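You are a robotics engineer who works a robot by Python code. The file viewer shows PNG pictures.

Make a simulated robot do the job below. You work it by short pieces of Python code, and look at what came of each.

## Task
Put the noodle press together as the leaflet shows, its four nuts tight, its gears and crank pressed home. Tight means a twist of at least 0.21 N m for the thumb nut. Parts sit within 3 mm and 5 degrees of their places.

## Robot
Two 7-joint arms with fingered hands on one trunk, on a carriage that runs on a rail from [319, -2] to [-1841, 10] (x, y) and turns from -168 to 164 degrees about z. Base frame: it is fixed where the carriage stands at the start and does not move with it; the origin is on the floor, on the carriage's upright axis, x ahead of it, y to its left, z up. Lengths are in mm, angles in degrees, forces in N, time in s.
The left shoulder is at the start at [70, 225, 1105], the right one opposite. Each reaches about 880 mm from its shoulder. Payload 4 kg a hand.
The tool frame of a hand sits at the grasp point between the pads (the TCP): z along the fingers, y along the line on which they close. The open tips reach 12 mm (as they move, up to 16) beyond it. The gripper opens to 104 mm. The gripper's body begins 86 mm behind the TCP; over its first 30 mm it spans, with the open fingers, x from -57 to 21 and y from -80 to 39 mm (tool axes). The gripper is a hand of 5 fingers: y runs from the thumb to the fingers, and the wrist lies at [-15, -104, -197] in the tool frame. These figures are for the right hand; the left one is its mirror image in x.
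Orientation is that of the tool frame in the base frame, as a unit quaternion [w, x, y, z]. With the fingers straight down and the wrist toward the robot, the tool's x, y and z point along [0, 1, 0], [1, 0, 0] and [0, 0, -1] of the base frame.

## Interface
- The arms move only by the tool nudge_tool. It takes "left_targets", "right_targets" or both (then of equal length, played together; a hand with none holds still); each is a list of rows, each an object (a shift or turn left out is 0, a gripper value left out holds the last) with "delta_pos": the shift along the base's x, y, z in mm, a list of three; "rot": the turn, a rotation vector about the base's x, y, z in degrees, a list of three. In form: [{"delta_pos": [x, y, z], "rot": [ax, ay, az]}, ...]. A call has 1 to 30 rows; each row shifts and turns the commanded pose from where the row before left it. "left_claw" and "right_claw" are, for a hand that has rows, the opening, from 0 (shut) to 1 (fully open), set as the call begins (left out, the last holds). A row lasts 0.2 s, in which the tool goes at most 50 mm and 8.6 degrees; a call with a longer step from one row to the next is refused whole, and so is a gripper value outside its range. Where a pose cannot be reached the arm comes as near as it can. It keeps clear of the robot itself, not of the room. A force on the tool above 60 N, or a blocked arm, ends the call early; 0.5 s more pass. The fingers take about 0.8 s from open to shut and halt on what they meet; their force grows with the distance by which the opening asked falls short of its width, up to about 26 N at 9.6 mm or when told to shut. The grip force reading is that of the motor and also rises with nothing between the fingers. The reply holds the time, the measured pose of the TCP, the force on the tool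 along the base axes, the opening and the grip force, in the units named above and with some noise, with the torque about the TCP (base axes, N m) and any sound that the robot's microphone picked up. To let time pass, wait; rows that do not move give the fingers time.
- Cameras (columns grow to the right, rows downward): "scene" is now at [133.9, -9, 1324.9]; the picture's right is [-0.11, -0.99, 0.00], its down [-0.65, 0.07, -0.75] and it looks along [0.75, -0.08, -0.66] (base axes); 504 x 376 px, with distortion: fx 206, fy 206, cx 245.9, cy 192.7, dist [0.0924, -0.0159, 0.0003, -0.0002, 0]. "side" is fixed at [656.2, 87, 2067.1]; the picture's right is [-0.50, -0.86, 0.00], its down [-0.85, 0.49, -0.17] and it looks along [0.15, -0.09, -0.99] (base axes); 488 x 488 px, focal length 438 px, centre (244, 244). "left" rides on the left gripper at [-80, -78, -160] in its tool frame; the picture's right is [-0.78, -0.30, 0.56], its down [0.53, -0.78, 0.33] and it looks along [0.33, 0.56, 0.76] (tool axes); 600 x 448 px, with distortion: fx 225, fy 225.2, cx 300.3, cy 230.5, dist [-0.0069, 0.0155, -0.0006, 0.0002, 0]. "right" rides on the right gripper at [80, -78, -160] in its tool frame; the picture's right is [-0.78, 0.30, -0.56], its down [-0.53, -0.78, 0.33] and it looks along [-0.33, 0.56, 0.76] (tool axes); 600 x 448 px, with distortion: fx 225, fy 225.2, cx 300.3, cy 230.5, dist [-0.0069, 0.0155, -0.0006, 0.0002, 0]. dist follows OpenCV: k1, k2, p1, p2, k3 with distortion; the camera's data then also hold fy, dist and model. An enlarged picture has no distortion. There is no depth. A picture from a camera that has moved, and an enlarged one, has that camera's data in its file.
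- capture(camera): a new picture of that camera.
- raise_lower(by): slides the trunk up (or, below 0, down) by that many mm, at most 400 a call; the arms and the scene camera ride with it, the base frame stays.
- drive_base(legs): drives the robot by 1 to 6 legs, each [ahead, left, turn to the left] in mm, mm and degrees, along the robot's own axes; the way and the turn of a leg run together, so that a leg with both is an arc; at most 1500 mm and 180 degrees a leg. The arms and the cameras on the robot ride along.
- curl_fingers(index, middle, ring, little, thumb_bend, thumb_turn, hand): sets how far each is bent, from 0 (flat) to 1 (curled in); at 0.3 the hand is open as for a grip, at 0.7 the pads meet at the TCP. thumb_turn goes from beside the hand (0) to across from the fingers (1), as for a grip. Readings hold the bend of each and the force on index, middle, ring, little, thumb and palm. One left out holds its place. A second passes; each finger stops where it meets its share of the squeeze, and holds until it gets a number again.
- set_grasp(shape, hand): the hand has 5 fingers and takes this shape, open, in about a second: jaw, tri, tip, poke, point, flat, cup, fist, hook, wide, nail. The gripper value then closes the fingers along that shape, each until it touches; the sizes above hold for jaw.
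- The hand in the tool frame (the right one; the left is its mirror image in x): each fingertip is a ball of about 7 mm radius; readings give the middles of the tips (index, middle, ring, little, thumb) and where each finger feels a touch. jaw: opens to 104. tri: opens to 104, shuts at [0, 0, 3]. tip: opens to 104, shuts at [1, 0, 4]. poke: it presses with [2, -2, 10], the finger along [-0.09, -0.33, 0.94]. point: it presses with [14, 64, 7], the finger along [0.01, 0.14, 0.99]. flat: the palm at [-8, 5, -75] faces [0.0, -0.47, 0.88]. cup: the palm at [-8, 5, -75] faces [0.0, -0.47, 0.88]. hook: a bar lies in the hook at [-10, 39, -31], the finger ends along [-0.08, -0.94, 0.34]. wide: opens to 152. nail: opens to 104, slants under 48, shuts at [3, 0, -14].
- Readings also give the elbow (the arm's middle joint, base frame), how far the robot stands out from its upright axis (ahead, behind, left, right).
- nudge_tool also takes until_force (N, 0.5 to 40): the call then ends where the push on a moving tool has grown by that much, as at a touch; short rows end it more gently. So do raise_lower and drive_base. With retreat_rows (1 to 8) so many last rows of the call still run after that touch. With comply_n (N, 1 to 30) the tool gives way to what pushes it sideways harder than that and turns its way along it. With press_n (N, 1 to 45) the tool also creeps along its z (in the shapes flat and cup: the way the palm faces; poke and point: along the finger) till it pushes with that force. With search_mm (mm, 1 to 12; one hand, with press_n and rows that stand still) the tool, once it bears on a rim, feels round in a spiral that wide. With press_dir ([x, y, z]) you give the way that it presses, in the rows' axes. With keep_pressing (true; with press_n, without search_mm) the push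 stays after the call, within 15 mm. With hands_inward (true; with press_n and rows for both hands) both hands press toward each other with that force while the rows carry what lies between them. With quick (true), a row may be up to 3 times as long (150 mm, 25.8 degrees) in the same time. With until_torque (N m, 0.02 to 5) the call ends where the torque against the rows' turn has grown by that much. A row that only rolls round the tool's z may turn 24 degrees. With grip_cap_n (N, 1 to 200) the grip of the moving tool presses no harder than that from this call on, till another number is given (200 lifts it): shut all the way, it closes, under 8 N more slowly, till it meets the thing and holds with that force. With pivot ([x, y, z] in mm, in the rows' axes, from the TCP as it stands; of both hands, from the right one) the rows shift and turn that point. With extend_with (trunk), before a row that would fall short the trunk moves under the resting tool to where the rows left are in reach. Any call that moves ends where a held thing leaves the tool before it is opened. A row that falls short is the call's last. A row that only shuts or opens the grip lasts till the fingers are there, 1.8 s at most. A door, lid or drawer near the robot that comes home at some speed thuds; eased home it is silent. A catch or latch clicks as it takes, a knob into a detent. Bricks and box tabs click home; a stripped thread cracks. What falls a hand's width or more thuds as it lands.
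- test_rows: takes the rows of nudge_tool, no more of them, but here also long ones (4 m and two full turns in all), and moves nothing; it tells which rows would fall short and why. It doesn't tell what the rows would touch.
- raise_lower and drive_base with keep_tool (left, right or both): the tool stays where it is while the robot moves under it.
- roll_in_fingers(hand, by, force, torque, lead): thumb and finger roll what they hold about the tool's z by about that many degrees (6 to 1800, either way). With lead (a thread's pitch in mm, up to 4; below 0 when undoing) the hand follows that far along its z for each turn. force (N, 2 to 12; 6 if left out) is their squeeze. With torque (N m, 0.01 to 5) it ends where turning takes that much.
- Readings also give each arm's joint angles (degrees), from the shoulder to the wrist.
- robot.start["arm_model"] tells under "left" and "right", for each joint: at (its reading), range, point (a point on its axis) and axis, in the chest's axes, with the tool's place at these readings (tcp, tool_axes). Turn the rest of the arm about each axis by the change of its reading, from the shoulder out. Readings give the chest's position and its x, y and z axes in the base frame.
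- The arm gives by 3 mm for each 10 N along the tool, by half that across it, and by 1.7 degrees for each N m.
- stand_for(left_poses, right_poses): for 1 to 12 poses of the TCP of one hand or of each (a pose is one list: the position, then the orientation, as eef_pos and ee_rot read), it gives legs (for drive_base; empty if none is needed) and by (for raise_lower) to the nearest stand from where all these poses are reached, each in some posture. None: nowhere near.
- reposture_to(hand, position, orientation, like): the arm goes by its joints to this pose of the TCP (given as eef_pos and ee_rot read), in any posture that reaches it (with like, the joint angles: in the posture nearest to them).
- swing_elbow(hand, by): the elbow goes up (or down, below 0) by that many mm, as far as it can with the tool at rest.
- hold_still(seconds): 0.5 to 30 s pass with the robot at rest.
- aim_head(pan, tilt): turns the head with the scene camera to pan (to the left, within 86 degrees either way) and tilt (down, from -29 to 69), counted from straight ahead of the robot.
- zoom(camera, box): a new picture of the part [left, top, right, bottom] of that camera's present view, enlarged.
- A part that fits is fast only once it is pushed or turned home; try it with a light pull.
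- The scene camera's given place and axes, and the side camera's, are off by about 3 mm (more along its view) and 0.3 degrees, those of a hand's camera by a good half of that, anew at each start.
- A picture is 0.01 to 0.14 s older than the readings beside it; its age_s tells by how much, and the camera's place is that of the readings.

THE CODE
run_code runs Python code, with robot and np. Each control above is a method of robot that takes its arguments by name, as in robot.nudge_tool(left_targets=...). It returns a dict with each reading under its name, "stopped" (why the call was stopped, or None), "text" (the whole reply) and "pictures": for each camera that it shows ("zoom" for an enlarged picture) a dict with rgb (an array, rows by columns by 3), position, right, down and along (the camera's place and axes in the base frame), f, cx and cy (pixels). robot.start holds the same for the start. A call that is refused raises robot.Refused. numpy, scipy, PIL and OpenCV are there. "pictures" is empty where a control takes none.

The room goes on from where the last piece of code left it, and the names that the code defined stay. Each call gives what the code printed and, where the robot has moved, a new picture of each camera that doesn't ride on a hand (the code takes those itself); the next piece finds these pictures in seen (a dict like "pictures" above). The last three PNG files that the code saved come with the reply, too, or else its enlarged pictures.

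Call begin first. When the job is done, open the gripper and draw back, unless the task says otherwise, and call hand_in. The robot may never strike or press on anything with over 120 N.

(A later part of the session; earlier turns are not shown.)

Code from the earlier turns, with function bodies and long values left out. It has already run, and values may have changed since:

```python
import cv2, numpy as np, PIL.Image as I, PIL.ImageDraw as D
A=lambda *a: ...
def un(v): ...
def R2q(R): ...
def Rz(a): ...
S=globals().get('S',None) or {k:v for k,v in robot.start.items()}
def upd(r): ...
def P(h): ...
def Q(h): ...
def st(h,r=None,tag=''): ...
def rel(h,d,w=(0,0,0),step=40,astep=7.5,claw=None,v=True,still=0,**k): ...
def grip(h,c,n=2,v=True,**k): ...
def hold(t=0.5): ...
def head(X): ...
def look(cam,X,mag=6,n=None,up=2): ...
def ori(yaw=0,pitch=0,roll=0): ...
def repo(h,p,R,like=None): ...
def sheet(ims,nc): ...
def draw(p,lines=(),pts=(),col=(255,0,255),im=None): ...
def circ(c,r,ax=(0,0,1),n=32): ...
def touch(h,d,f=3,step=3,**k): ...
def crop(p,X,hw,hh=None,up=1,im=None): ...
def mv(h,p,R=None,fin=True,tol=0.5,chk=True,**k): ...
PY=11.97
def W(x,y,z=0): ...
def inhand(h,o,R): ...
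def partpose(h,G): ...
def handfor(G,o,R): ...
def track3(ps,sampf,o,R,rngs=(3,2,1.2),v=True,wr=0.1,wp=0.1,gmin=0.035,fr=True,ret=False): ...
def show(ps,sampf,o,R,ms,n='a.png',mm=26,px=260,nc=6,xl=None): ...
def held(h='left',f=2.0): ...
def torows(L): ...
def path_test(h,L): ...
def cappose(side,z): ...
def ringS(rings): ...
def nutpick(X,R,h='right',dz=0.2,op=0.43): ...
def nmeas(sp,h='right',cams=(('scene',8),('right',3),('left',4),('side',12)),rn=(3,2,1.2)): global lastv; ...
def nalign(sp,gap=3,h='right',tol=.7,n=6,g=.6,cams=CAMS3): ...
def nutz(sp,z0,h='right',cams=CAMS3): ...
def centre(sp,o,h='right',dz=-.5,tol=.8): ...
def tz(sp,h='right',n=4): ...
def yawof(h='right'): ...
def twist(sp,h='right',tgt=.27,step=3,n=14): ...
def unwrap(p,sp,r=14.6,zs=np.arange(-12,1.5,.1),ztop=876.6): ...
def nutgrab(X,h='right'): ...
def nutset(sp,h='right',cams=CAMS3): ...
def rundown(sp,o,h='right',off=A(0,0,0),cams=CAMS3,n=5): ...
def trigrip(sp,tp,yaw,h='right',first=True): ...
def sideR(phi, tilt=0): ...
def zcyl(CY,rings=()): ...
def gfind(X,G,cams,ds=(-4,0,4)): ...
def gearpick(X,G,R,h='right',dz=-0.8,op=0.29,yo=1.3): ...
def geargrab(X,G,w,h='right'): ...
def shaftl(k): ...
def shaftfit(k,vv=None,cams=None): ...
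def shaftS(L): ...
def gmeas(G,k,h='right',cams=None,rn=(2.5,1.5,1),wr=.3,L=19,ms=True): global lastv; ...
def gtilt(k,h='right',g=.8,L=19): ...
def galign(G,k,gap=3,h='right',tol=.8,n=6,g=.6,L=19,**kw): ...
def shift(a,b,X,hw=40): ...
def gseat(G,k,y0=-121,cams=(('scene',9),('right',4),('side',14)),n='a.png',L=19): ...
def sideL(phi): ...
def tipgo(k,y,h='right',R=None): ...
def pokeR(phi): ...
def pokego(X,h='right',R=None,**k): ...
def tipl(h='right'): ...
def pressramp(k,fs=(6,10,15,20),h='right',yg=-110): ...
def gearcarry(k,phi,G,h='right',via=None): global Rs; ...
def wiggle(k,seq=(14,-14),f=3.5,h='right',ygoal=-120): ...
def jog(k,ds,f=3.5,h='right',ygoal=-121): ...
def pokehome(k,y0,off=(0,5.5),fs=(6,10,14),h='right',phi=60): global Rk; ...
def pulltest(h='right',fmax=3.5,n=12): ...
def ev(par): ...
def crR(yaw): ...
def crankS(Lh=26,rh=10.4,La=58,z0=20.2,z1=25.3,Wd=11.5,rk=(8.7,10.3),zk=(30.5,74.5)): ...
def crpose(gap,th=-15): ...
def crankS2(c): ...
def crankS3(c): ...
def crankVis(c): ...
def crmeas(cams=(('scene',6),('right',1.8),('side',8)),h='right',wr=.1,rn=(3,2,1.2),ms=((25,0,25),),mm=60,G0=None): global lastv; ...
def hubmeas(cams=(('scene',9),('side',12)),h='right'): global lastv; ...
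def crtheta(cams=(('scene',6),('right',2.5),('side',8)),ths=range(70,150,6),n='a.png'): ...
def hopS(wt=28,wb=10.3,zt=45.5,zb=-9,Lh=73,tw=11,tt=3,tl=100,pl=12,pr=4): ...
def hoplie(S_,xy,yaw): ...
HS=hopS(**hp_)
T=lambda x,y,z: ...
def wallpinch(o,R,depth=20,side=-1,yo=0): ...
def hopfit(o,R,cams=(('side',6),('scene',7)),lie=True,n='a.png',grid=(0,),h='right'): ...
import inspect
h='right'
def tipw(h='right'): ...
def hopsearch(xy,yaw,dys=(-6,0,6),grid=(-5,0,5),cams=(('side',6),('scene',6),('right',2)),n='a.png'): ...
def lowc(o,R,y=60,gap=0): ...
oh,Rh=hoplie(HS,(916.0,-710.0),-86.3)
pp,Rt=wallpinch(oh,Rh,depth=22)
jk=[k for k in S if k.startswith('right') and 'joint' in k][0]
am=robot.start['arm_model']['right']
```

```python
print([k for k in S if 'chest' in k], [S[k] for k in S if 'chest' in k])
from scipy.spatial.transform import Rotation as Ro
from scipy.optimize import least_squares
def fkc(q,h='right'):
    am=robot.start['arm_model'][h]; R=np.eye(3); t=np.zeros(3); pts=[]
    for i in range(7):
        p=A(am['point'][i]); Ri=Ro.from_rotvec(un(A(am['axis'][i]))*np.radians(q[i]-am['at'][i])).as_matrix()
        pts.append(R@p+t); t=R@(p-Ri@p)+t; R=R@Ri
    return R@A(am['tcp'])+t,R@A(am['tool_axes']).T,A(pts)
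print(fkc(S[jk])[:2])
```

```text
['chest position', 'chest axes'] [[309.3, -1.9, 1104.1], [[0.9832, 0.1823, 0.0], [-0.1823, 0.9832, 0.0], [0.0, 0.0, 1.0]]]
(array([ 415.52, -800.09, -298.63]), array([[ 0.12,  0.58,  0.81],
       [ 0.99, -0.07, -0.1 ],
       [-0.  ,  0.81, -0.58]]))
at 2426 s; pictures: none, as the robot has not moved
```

```python
Cp=A(S['chest position']); Cr=A(S['chest axes']).T
print(Cp+Cr@fkc(S[jk])[0],P(h))
rng=A(am['range']); lo,hi=rng[:,0],rng[:,1]
def iks(p,R,dz=0,N=40,seed=0):
    rs=np.random.RandomState(seed); out=[]
    C=Cp+A(0,0,dz); pc=Cr.T@(p-C); Rc=Cr.T@R
    def f(q):
        a,b,_=fkc(q); return np.r_[(a-pc),Ro.from_matrix(b@Rc.T).as_rotvec()*300,((q-(lo+hi)/2)/(hi-lo)*2)**4*.3]
    for k in range(N):
        s=least_squares(f,lo+(hi-lo)*rs.rand(7)*.98+.01,bounds=(lo,hi),max_nfev=80)
        if np.linalg.norm(s.fun[:6])<1 and not any(np.abs(s.x-o[0]).max()<15 for o in out):
            out.append((s.x,np.minimum(s.x-lo,hi-s.x).min(),C+Cr@fkc(s.x)[2][3]))
    return sorted(out,key=lambda t:-t[1])
for dz in(0,-80,-150):
    print('dz',dz)
    for q,m,e in iks(pp,Rt,dz,N=24)[:6]: print('  ',q.round(),'margin %.0f'%m,'elbow',e.round())
```

```text
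[ 863.7  -712.8   805.47] [ 864.9 -713.   805.7]
dz 0
   [  15.   53.   48.   20.  119.  -66. -109.] margin 18 elbow [ 533. -475.  923.]
   [  22.   51.   72.   20.   90.  -71. -108.] margin 18 elbow [ 549. -467.  921.]
   [  19.   69.  -60.   20. -128.  -64. -127.] margin 18 elbow [ 529. -505.  974.]
   [  27.   69.  -87.   20. -108.  -67. -129.] margin 18 elbow [ 539. -505.  982.]
   [  36.   51.  113.   20.   38.  -79. -112.] margin 18 elbow [ 577. -462.  938.]
   [  32.   69. -101.   20.   81.   69.   51.] margin 18 elbow [ 545. -504.  984.]
dz -80
   [ 19.  46.  70.  45.  86. -70. -87.] margin 43 elbow [ 544. -448.  815.]
   [ 27.  87. -80.  45.  69.  59.  46.] margin 43 elbow [ 501. -539.  991.]
   [-21.  70.  16.  45.  10.  47.  64.] margin 43 elbow [ 455. -530.  913.]
   [-16.  64.  26.  45. -11.  47.  73.] margin 43 elbow [ 456. -519.  884.]
   [ -5.  57.  41.  45. -42.  51.  84.] margin 43 elbow [ 471. -497.  847.]
   [-24.  75.   7.  45.  27.  49.  57.] margin 42 elbow [ 461. -537.  936.]
dz -150
   [ -9.  58.  49.  54. -51.  49.  98.] margin 52 elbow [ 459. -505.  788.]
   [ 33.  96. -79.  54.  64.  53.  48.] margin 51 elbow [ 475. -546.  970.]
   [-11.  99. -48.  54.  78.  60.  45.] margin 48 elbow [ 501. -539.  991.]
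   [ 19.  47.  68.  54.  83. -69. -75.] margin 46 elbow [ 544. -455.  752.]
   [  68.   96. -106.   54.   55.   50.   51.] margin 41 elbow [ 463. -548.  956.]
   [ -7.  57.  50.  54. 124. -50. -80.] margin 40 elbow [ 465. -501.  782.]
at 2426 s; pictures: none, as the robot has not moved
```

```python
r=rel(h,-25*Rt[:,2]+A(0,0,15))
mv(h,A(820,-640,930),Rt,fin=False)
mv(h,A(820,-600,1010),Rt,fin=False)
print(S[jk]); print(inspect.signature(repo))
q0=A(S[jk])
Cp=A(S['chest position'])
sol=iks(A(820,-600,930),Rt,-80,N=24)
like=A(-21,70,16,45,10,47,64)
for q,m,e in sol[:10]: print('  ',q.round(),'margin %.0f'%m,'elbow',e.round())
```

```text
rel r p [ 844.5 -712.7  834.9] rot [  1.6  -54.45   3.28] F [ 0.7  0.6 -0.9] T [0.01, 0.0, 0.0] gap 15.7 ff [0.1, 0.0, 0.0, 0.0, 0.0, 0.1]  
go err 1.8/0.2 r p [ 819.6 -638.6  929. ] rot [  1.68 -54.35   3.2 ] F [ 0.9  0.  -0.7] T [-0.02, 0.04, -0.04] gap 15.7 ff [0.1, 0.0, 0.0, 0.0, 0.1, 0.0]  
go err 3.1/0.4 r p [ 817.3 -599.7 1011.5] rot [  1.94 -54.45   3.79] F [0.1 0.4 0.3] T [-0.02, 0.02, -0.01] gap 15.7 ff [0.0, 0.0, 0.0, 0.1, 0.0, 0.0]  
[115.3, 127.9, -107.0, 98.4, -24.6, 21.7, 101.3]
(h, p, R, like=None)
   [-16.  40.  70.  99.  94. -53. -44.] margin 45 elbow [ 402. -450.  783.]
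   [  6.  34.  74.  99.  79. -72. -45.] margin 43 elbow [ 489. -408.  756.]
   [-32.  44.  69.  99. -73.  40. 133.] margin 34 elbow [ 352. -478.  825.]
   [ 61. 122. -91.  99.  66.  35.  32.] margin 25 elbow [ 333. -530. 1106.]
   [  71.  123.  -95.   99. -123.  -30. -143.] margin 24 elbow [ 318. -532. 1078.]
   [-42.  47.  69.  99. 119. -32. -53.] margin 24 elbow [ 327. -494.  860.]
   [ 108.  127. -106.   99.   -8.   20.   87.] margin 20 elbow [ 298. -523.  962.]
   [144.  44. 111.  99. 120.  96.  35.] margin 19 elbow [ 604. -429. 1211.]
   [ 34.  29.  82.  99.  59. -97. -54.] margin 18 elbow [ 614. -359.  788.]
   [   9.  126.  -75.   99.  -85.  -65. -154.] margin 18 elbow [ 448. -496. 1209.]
at 2429 s; pictures: scene, side
```

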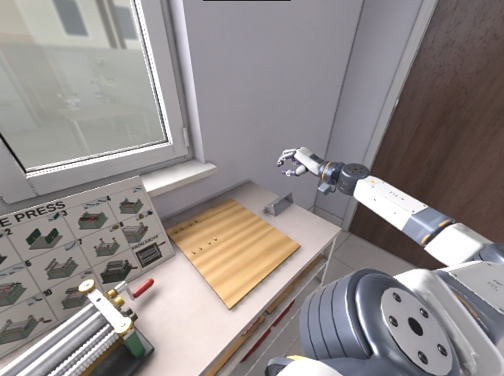

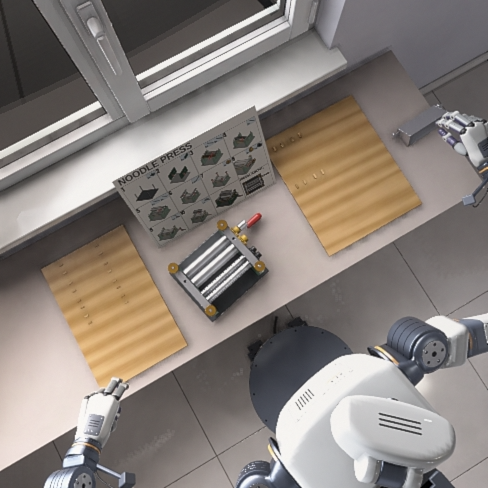

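```python
r=robot.raise_lower(by=-80); upd(r); st(h,r)
print(S[jk],S[h+'_elbow'],P('left'))
r=robot.swing_elbow(hand='right',by=130); upd(r); st(h,r)
print(S[jk],S[h+'_elbow'],S['chest position'])
path_test(h,[(pp+A(-60,20,100),Rt),(pp-45*Rt[:,2]+A(0,0,20),Rt),(pp-38*Rt[:,2],Rt),(pp,Rt),(pp+A(0,0,80),Rt),(A(850,-560,930),ori(5,20)),(A(830,-400,950),ori(12,-17))])
```

```text
r p [ 818.4 -600.2  932.7] rot [  1.85 -54.38   3.79] F [ 0.3  0.  -0.4] T [-0.02, 0.03, 0.03] gap 15.7 ff [0.1, 0.1, 0.0, 0.0, 0.1, 0.1]  
[115.6, 128.0, -107.1, 98.4, -25.4, 21.9, 101.8] [300.8, -518.5, 934.3] [640.2 430.1 918.3]
 r p [ 818.3 -600.   931.9] rot [  1.77 -54.49   3.71] F [ 0.1  0.3 -1. ] T [-0.02, 0.01, 0.0] gap 15.7 ff [0.1, 0.0, 0.0, 0.1, 0.0, 0.1]  
[74.2, 123.0, -95.5, 98.3, 51.5, 28.5, 41.3] [312.7, -530.9, 1065.9] [308.9, -2.8, 1024.1]
every row is in reach
at 2433 s; pictures: scene, side
```

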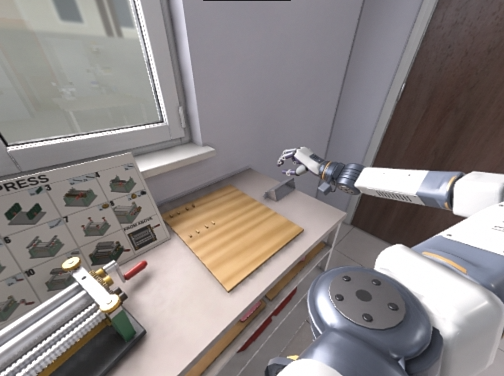

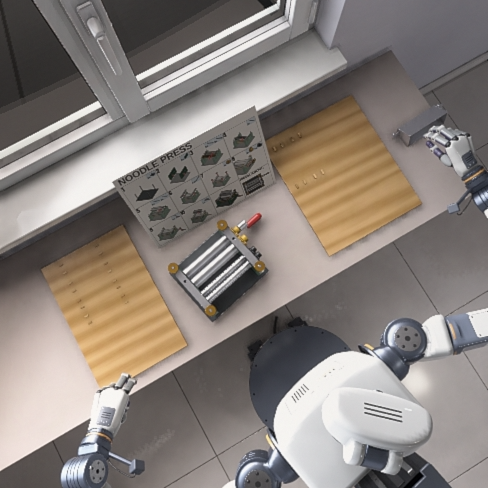

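```python
mv(h,pp+A(-55,0,90),Rt,fin=False)
mv(h,pp-45*Rt[:,2]+A(0,0,15),Rt,fin=False)
mv(h,pp-38*Rt[:,2],Rt,tol=1)
print(S[jk],S[h+'_elbow'])
path_test(h,[(pp,Rt),(pp+A(0,0,80),Rt)])
oh2,Rh2,yw2=hopsearch(oh[:2],-86.3,dys=(0,),grid=(0,),cams=(('side',6),('scene',6),('right',2)))
```

```text
go err 1.5/0.5 r p [ 839.9 -712.6  872.9] rot [  2.19 -54.01   3.45] F [ 0.4 -0.1 -0.2] T [0.04, 0.01, -0.03] gap 15.7 ff [0.0, 0.1, 0.1, 0.0, 0.0, 0.0]  
go err 3.1/0.3 r p [ 862.  -713.5  825.2] rot [  1.85 -54.56   3.54] F [ 0.7 -0.1  0.2] T [-0.01, -0.04, -0.01] gap 15.7 ff [0.0, 0.0, 0.0, 0.0, 0.1, 0.0]  
fine 3 err [0.25 0.31 0.88]/0.22 r p [ 865.1 -713.   805.8] rot [  1.77 -54.45   3.62] F [ 0.   0.6 -0.4] T [0.04, 0.03, 0.02] gap 15.7 ff [0.1, 0.1, 0.1, 0.0, 0.0, 0.0]  
[70.8, 94.8, -121.3, 53.2, 66.7, 58.8, 44.1] [466.9, -546.2, 1014.6]
every row is in reach
hopper score 0.39 [ 915.94 -710.65  752.59] yaw -86.5 up [-0.95 -0.06  0.31]
at 2437 s; pictures: scene, side, a.png
```

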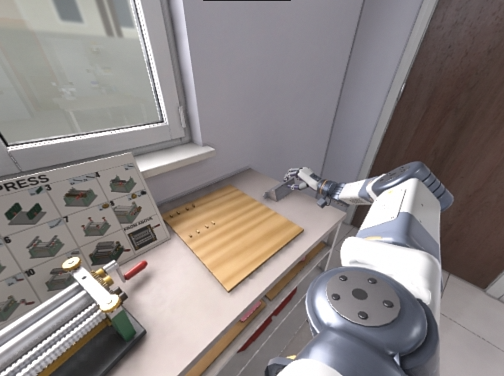

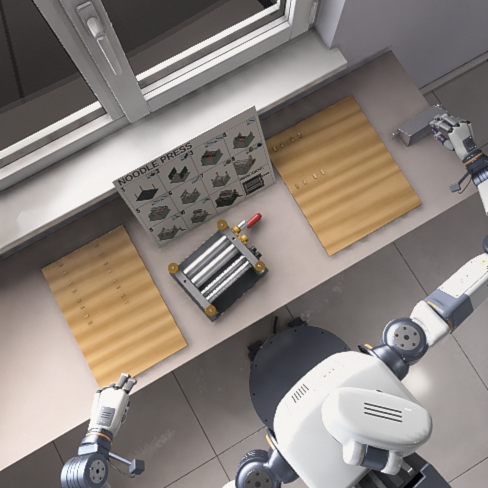

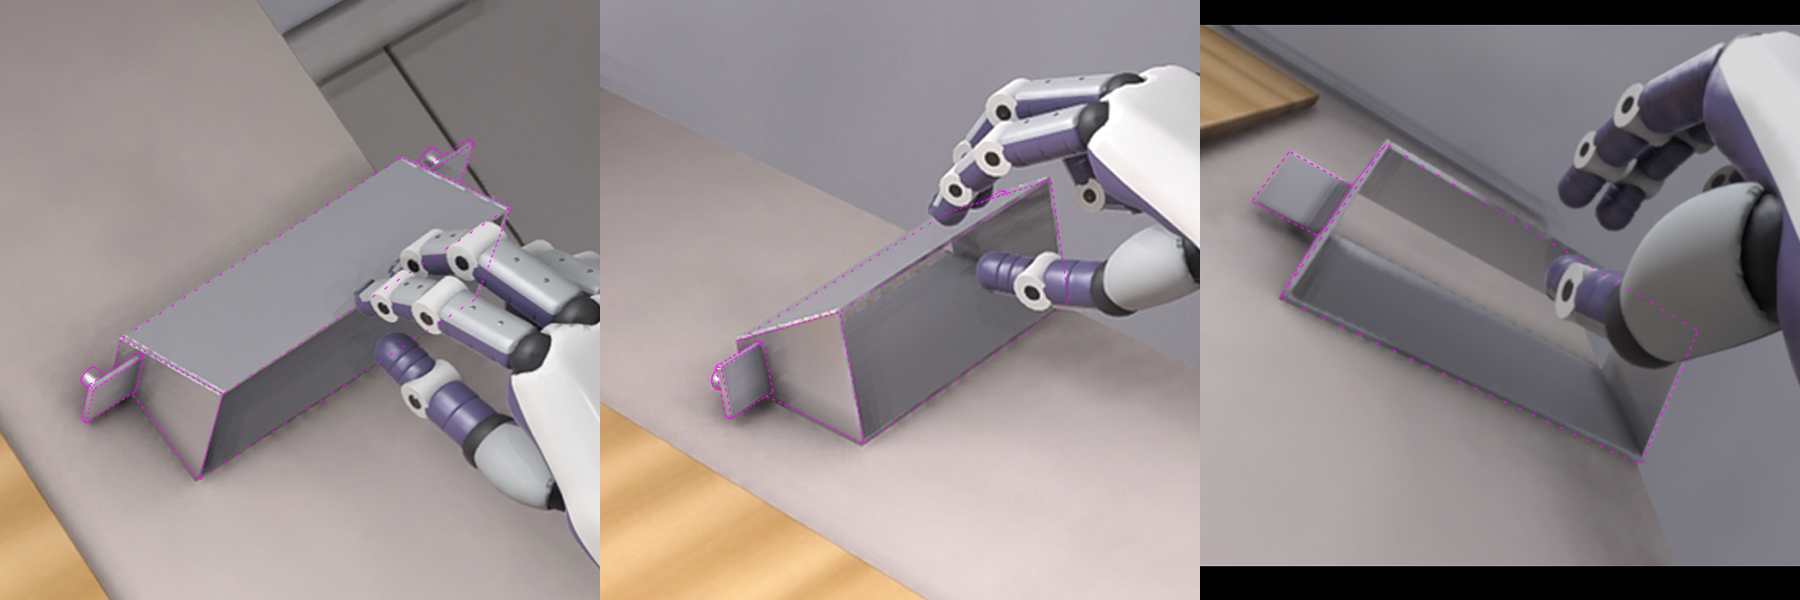

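```python
r=touch(h,pp-P(h),f=2.5,step=3)
print(P(h)-pp)
mv(h,pp,Rt,tol=.7)
oh2,Rh2,yw2=hopsearch(oh[:2],-86.3,dys=(0,),grid=(0,),cams=(('side',6),('scene',6),('right',2)))
print([ (Rh.T@(P(h)+Q(h)@A(t)-oh)).round(1) for t in S[h+'_fingertips']])
```

```text
touch r p [ 895.1 -711.7  781.7] rot [  1.77 -54.45   3.62] F [ 0.  -0.2  0. ] T [0.0, 0.03, 0.01] gap 15.7 ff [0.0, 0.1, 0.1, 0.0, 0.0, 0.0]  
[-0.56 -0.38 -1.08]
fine 2 err [-0.36  0.02 -0.48]/0.11 r p [ 895.3 -711.3  782.3] rot [  1.77 -54.45   3.45] F [0.1 0.1 0.4] T [0.02, -0.02, -0.02] gap 15.7 ff [0.0, 0.0, 0.0, 0.1, 0.1, 0.0]  
hopper score 0.37 [ 915.96 -710.62  754.09] yaw -86.5 up [-0.95 -0.06  0.3 ]
[array([-34. ,  -8.3,  19.9]), array([-33. ,   8.4,  19.7]), array([-31. ,  24.7,  83.6]), array([-32.3,  37. ,  89.7]), array([-5. ,  0.5, 30.5])]
at 2442 s; pictures: scene, side, a.png
```

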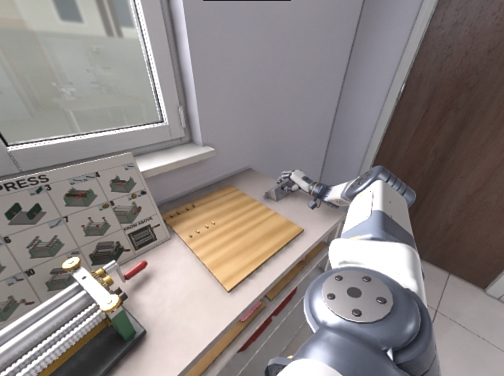

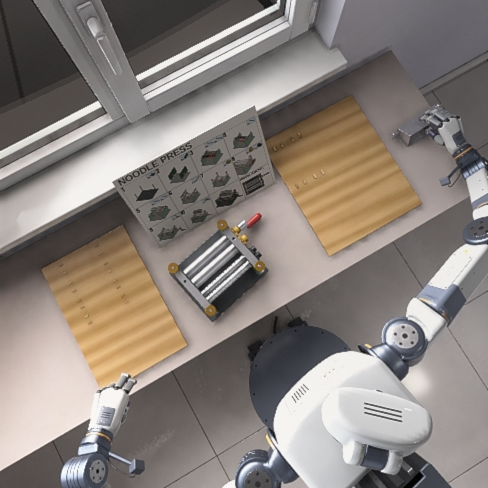

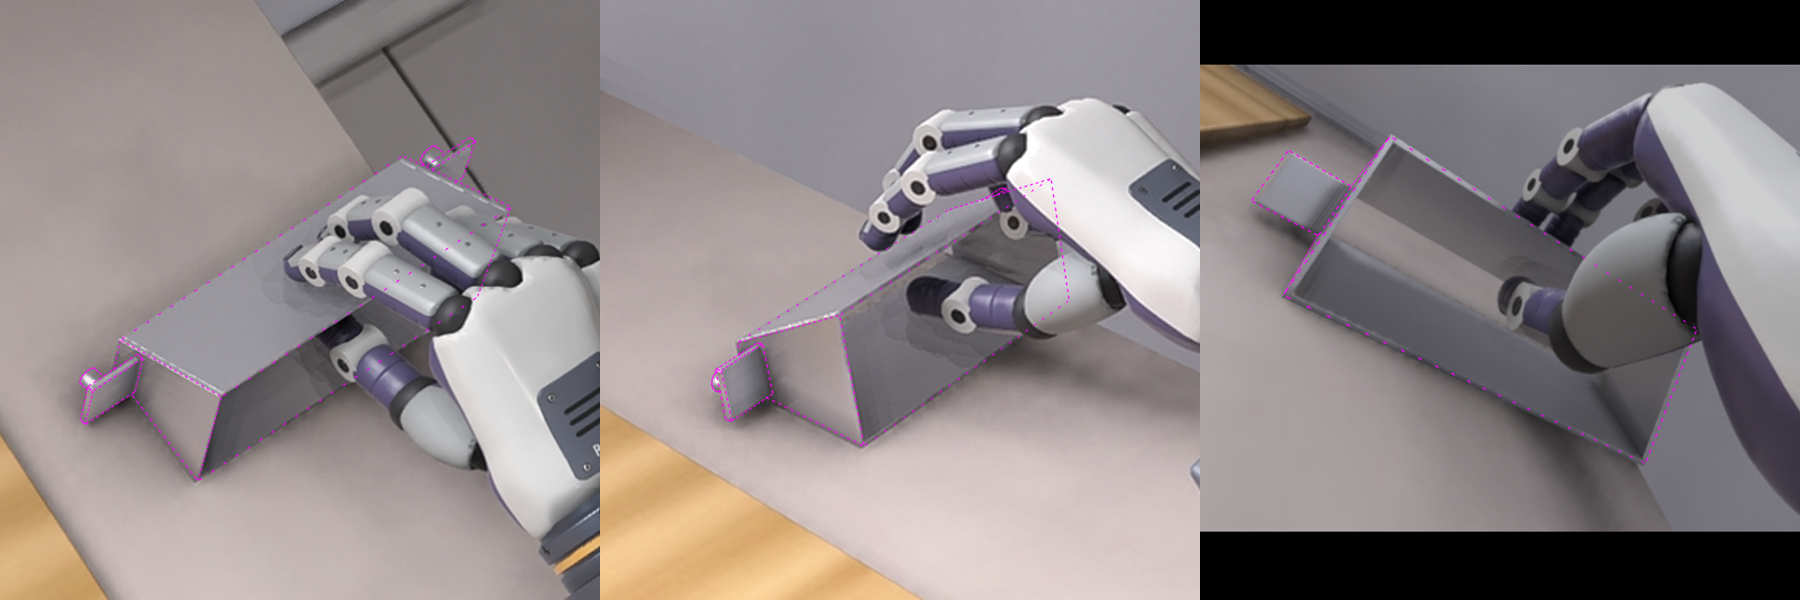

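```python
grip(h,0,n=8,grip_cap_n=4)
print(S[h+'_fingertips'])
grip(h,0,n=5,grip_cap_n=14)
print(S[h+'_fingertips'],S[h+'_touch'])
oh2,Rh2,yw2=hopsearch(oh[:2],-86.3,dys=(0,),grid=(0,),cams=(('side',6),('scene',6),('right',2)))
```

```text
grip r p [ 896.4 -710.4  781.7] rot [  1.68 -53.98   3.36] F ('mean', [0.63, 0.19, 1.63]) T [0.02, -0.05, -0.02] gap 0.0 ff [3.6, 2.2, 0.0, 0.0, 3.3, 0.0]  
[[8.9, 5.2, 4.7], [-8.3, 6.5, 3.6], [-25.1, -5.6, -62.3], [-37.9, -5.7, -67.1], [0.4, -8.2, 2.7]]
grip r p [ 896.2 -710.7  781.6] rot [  1.77 -54.09   3.45] F ('mean', [0.84, -0.43, 2.32]) T [0.03, -0.06, -0.01] gap 0.0 ff [10.0, 6.1, 0.1, 0.0, 13.3, 0.0]  
[[10.9, 4.1, 3.7], [-8.4, 5.1, 4.2], [-24.6, -3.5, -65.5], [-37.1, -5.4, -70.4], [1.8, -7.1, 2.6]] [[11.3, 0.4, 4.2], [-9.0, 0.1, 4.2], None, None, [1.4, -2.2, 2.3]]
hopper score 0.38 [ 913.27 -710.25  753.54] yaw -86.4 up [-0.95 -0.06  0.3 ]
at 2445 s; pictures: scene, side, a.png
```

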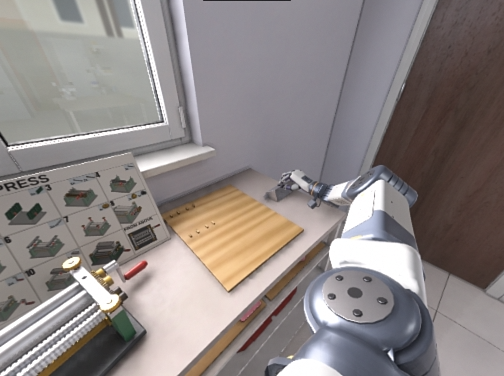

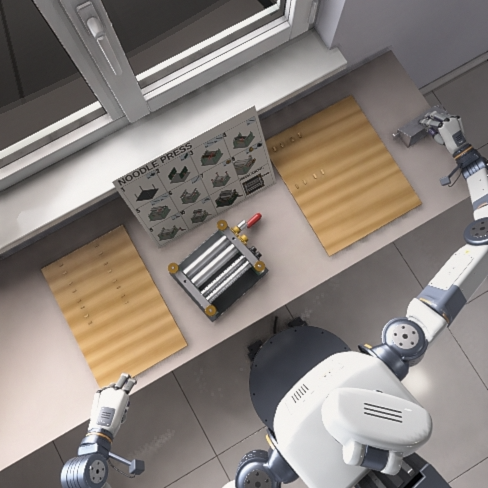

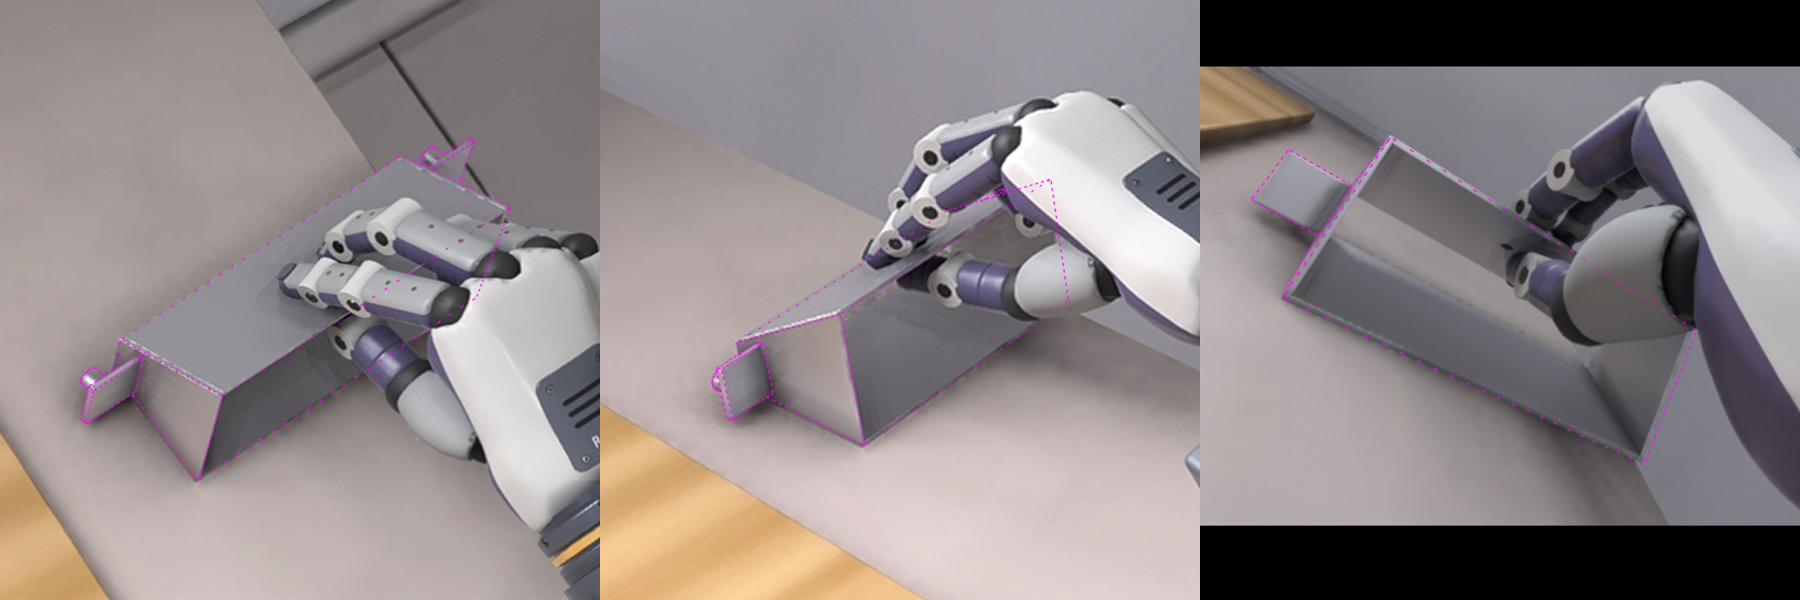

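```python
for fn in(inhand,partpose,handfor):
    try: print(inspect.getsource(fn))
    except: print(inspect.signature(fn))
Go=Q(h).T@(oh2-P(h)); GR=Q(h).T@Rh2
rel(h,A(0,0,8),step=3); rel(h,A(0,20,10),step=4); hold(1); st(h); held(h)
def hoph(cams=(('side',6),('scene',6),('right',2)),n='a.png',multi=True,upd_=True,mm=125):
    global Go,GR
    o=P(h)+Q(h)@Go; R=Q(h)@GR
    vv=[look(c,o+R@A(0,0,15),m,None,1.2) for c,m in cams]
    C=[]; pc=P(h)
    for w in([(0,0,0),(0,5,0),(0,-5,0),(3,0,0),(-3,0,0)] if multi else [(0,0,0)]):
        dR=Ro.from_rotvec(R@np.radians(w)).as_matrix()
        C.append(track3(vv,HS,pc+dR@(o-pc),dR@R,rngs=(4,2.5,1.3),fr=False,v=False,ret=True,wr=.1))
    o2,R2_,s=max(C,key=lambda t:t[2])
    print('score %.2f'%s,'moved in hand',(R.T@(o2-o)).round(1),np.degrees(Ro.from_matrix(R.T@R2_).as_rotvec()).round(1))
    if upd_: Go=Q(h).T@(o2-P(h)); GR=Q(h).T@R2_
    show(vv,HS,o2,R2_,((0,0,15),),n,px=600,nc=3,mm=mm); return o2,R2_
o,R=hoph()
```

```text
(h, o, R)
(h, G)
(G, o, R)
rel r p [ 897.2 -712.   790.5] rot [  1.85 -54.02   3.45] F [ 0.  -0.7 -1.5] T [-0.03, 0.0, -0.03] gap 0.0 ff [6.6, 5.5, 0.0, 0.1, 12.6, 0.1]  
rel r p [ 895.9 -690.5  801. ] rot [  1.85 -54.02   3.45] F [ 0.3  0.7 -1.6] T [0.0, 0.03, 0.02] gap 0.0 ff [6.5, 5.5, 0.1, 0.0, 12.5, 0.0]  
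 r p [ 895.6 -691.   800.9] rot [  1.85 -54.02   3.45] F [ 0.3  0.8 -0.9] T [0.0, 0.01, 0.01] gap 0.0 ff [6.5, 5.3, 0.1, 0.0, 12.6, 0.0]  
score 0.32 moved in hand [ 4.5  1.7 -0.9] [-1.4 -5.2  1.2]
at 2449 s; pictures: scene, side, a.png
```

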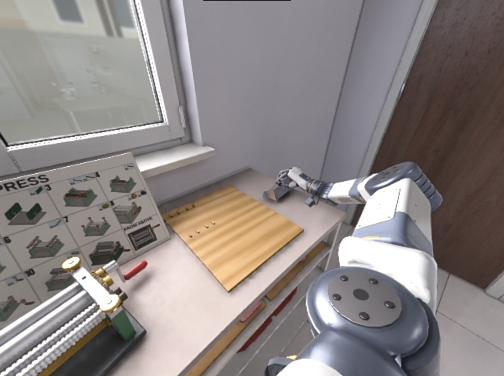

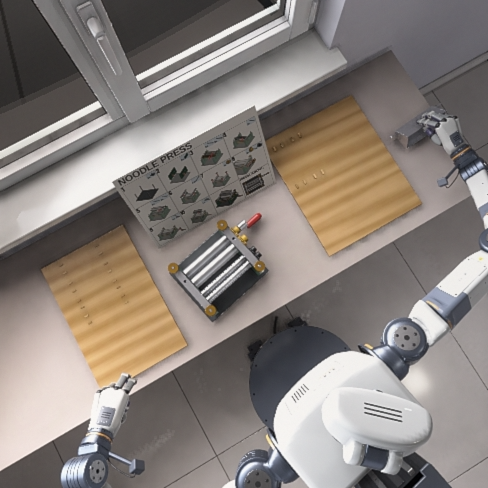

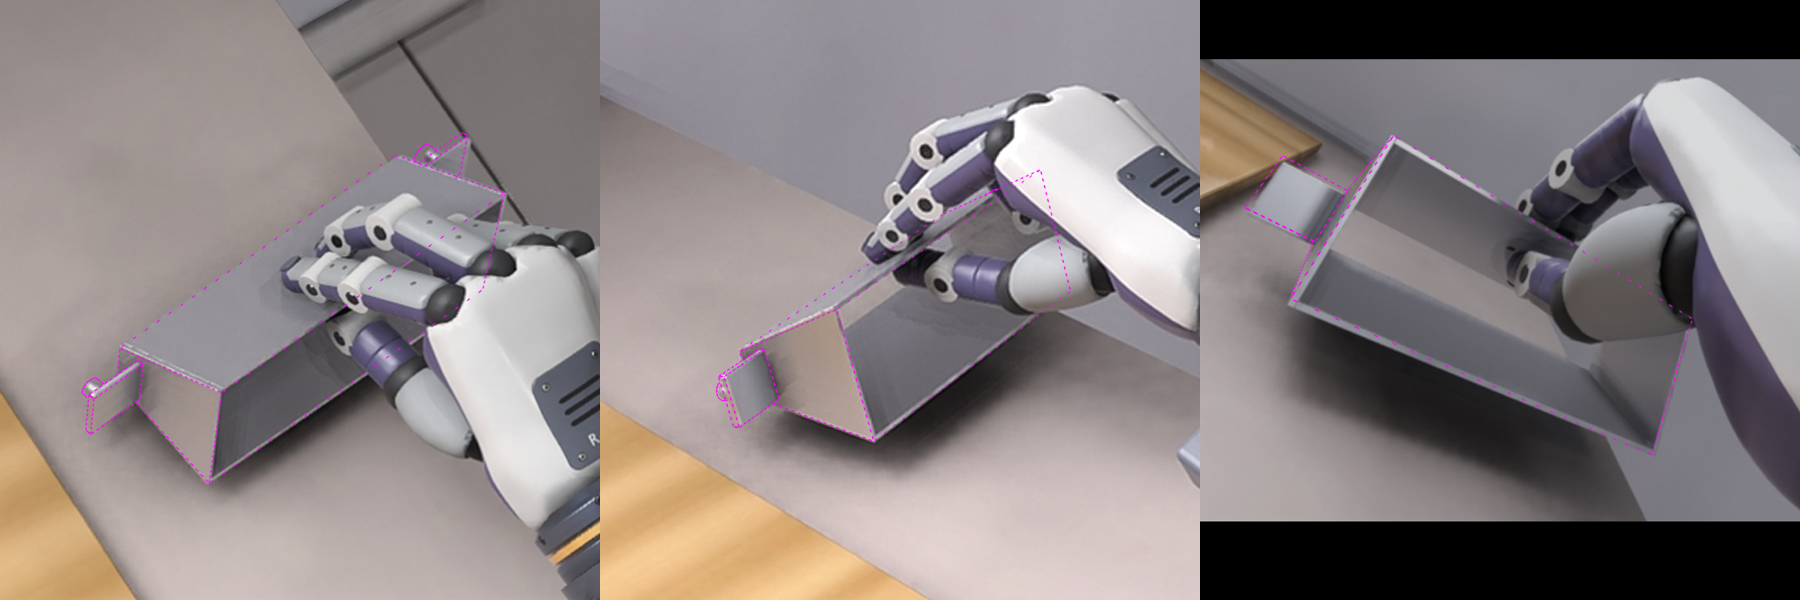

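```python
Rtar=Rz(PY+180); otar=W(29.9,0.2,107.8)
def hf(o,R=None):
    R=Rtar if R is None else R
    Rh_=R@GR.T; return o-Rh_@Go,Rh_
pT,RT=hf(otar); print(pT,np.degrees(Ro.from_matrix(RT@ori(0).T).as_rotvec()))
print('wrist',pT+RT@A(-15,-104,-197))
mv(h,P(h)+A(-10,50,50),Q(h),fin=False,step=15); held(h)
mv(h,A(860,-540,880),Q(h),fin=False,step=20); held(h)
path_test(h,[(A(860,-450,900),ori(8,20)),(A(860,-400,920),RT),(pT+A(0,-200,70),RT),(pT+A(0,0,60),RT),(pT,RT)])
print(S[jk],S[h+'_elbow'])
```

```text
[864.86  93.83 891.07] [-2.59 12.93 10.86]
wrist [ 811.2    73.19 1106.81]
go err 2.4/0.0 r p [ 887.8 -641.4  850.1] rot [  1.85 -54.02   3.45] F [-1.   0.1 -1. ] T [0.02, -0.02, 0.02] gap 0.0 ff [6.5, 5.3, 0.0, 0.0, 12.6, 0.0]  
go err 2.1/0.3 r p [ 858.2 -539.1  880.6] rot [  1.68 -53.84   3.36] F [ 1.4 -0.7 -1.2] T [-0.01, 0.01, -0.03] gap 0.0 ff [6.4, 5.3, 0.1, 0.0, 12.6, 0.1]  
every row is in reach
[83.7, 116.9, -106.3, 104.9, 74.6, 23.4, 11.5] [341.6, -542.1, 1036.6]
at 2452 s; pictures: scene, side
```

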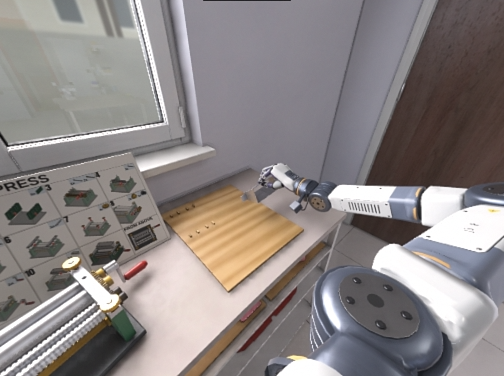

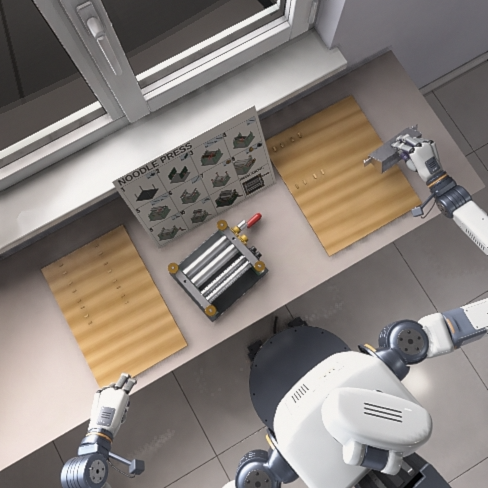

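```python
mv(h,A(860,-470,870),ori(8,20),fin=False,step=15,astep=3); held(h)
mv(h,A(860,-420,860),RT,fin=False,step=15,astep=3); held(h)
r=robot.raise_lower(by=110); upd(r); st(h,r); held(h)
print(S[jk],S[h+'_elbow'],S['chest position'])
head(P(h)+A(0,60,-30))
o,R=hoph()
print(np.degrees(Ro.from_matrix(Rtar.T@R).as_rotvec()))
```

```text
go err 2.7/0.5 r p [ 860.  -472.4  868.8] rot [  1.63 -20.39   7.99] F [ 0.4 -0.1 -1.7] T [0.01, -0.02, -0.03] gap 0.0 ff [6.3, 6.2, 0.1, 0.0, 12.8, 0.1]  
go err 2.2/0.1 r p [ 860.  -417.9  860.8] rot [-2.6  12.85 10.98] F [-0.1  0.1 -1.8] T [0.04, -0.04, 0.01] gap 0.0 ff [6.6, 6.4, 0.1, 0.1, 12.8, 0.0]  
 r p [ 860.3 -417.4  970.3] rot [-2.77 13.18 10.74] F [-0.1 -0.8 -0.7] T [-0.02, 0.0, -0.03] gap 0.0 ff [6.3, 6.2, 0.0, 0.0, 12.3, 0.0]  
[-19.5, 146.5, -27.0, 100.6, -8.2, 26.4, 144.2] [564.7, -384.9, 1389.0] [309.4, -2.2, 1130.8]
score 0.45 moved in hand [-2.2 -0.7  0.5] [-0.6  0.6  0.8]
[-0.48  0.38  0.73]
at 2461 s; pictures: scene, side, a.png
```

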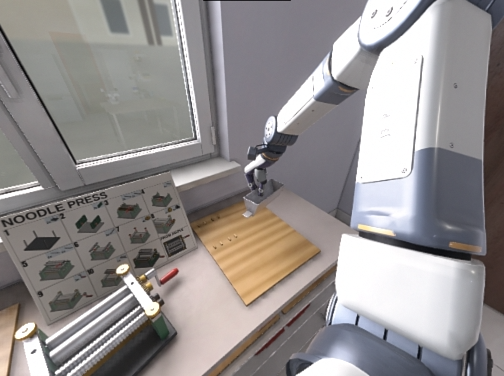

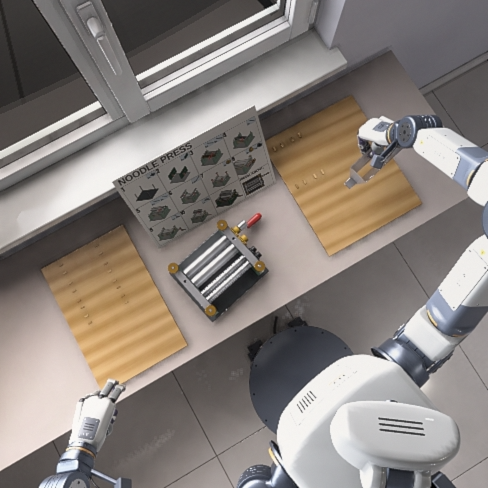

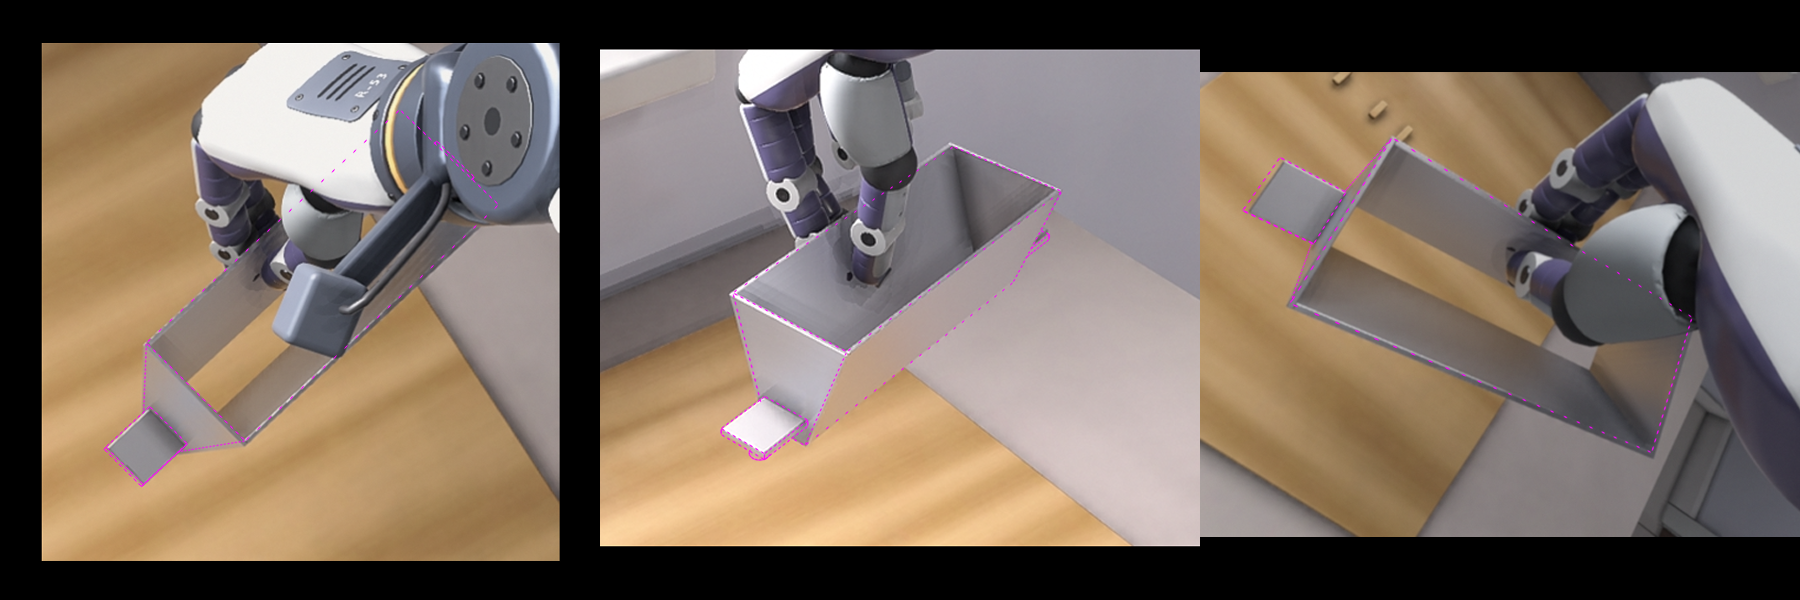

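```python
r=robot.swing_elbow(hand='right',by=-150); upd(r); st(h,r); held(h); print(S[jk],S[h+'_elbow'])
head(W(60,0,60))
look('scene',A(1000,-80,800),3.2,'a.png',2.4)
HL=W(30.3,90.3,107.8); HR=W(29.6,-89.8,107.8)
HSamp=None
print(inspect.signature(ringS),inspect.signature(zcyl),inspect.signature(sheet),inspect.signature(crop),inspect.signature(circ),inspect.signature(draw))
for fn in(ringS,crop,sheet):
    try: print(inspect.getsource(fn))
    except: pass
```

```text
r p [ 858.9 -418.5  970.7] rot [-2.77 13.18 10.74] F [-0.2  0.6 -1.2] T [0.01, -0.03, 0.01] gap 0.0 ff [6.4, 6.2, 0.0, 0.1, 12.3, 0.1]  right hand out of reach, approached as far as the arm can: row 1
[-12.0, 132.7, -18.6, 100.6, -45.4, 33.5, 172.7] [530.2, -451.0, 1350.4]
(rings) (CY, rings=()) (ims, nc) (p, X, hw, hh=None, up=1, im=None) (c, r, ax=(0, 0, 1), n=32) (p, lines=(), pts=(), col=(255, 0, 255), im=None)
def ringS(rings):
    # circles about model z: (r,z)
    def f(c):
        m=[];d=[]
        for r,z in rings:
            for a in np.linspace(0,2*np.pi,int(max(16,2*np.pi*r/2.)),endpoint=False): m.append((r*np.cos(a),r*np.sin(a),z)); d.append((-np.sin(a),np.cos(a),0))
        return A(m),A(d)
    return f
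at 2463 s; pictures: scene, side, a.png
```

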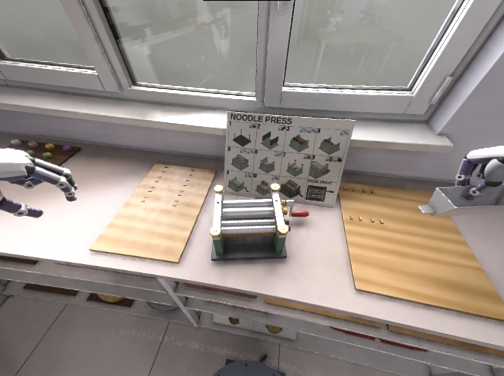

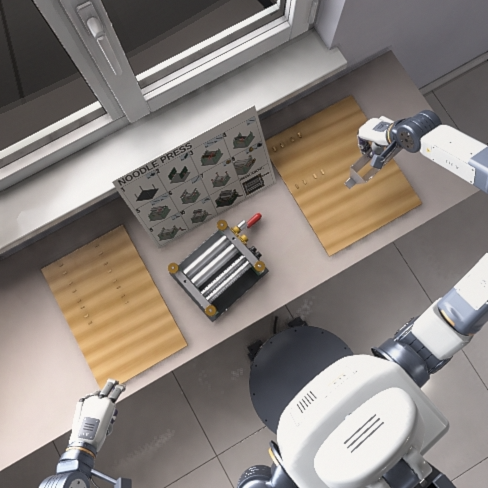

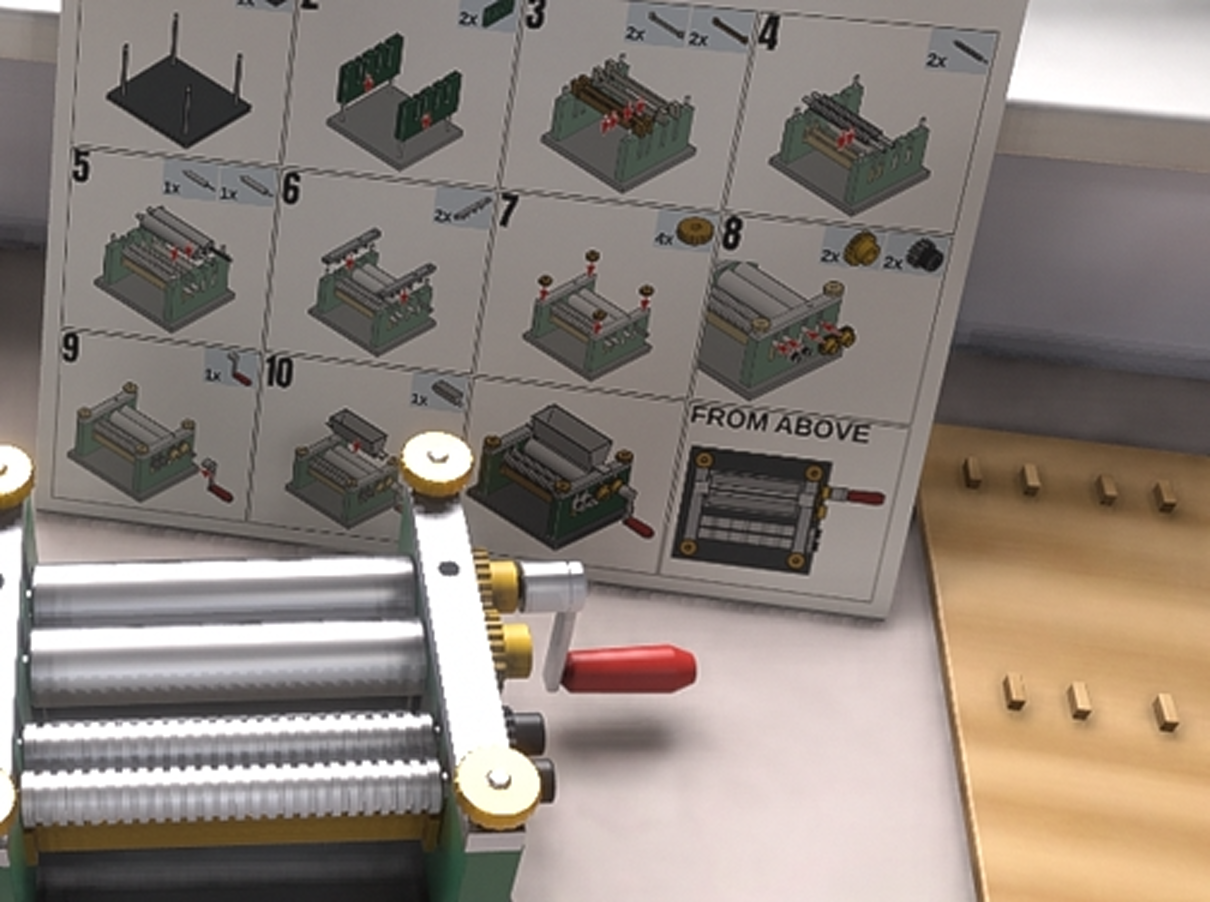

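```python
pT,RT=hf(otar); Cp=A(S['chest position'])
print(robot.test_rows(right_targets=torows([(P(h),Q(h)),(pT+A(0,-200,70),RT),(pT+A(0,0,60),RT),(pT,RT)]))['text'][:400])
for p_ in(P(h),pT+A(0,-200,70),pT):
    print(p_)
    for q,m,e in iks(p_,RT,0,N=20)[:5]: print('  ',q.round(),'margin %.0f'%m,'elbow',e.round())
```

```text
right hand would fall short: row 1, 2, 3 (row 1: joint 2, 7 at its end (1 is at the shoulder); short by 235.0 mm and 2.0 degrees; another posture of the arm reaches the last pose; with extend_with the robot looks for a place from which the rows are in reach)
right fingertips at the last pose, as now bent (base frame): [[866.0, 101.0, 886.0], [869.0, 85.0, 886.0], [879.0, 73.0, 957.0], [882.0, 61.0
[ 859.  -418.   970.8]
   [ -2.  98.   5. 101.  91. -69.  13.] margin 43 elbow [ 503. -537. 1179.]
   [ 34.  87. -23. 101.  83. -79.  12.] margin 36 elbow [ 510. -538. 1124.]
   [ -4. 114.  -8. 101. 106. -52.  10.] margin 33 elbow [ 505. -512. 1265.]
   [119.  -5. 110. 101.  88.  68.  84.] margin 18 elbow [ 714. -147. 1293.]
   [ 90.  -8.  81. 101. -68. -98. -90.] margin 15 elbow [ 750. -124. 1138.]
[ 863.23 -107.23  960.35]
   [ 108.   51. -105.  112. -101.   76. -117.] margin 32 elbow [ 682. -417. 1200.]
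   [ 81.  50. -71. 112.  68. -93.  58.] margin 22 elbow [ 692. -413. 1103.]
   [  79.   50.  -68.  112. -113.   95. -123.] margin 20 elbow [ 693. -411. 1095.]
   [  66.   45.  -52.  112. -120.  104. -128.] margin 11 elbow [ 694. -391. 1043.]
   [ -51.  137.   47.  112.  -91.   58. -115.] margin 10 elbow [ 666. -388. 1287.]
[863.23  92.77 890.35]
   [  96.   18. -102.   93. -108.   76. -102.] margin 39 elbow [ 759. -236. 1163.]
   [ 93.  19. -98.  93.  69. -79.  78.] margin 36 elbow [ 759. -238. 1148.]
   [ 80.  19. -82.  93.  58. -90.  72.] margin 25 elbow [ 756. -239. 1081.]
   [  68.   15.  -66.   93. -134.  100. -116.] margin 15 elbow [ 740. -224. 1017.]
   [  67.   15.  -65.   93.   45. -101.   63.] margin 14 elbow [ 739. -222. 1012.]
at 2463 s; pictures: scene, side
```

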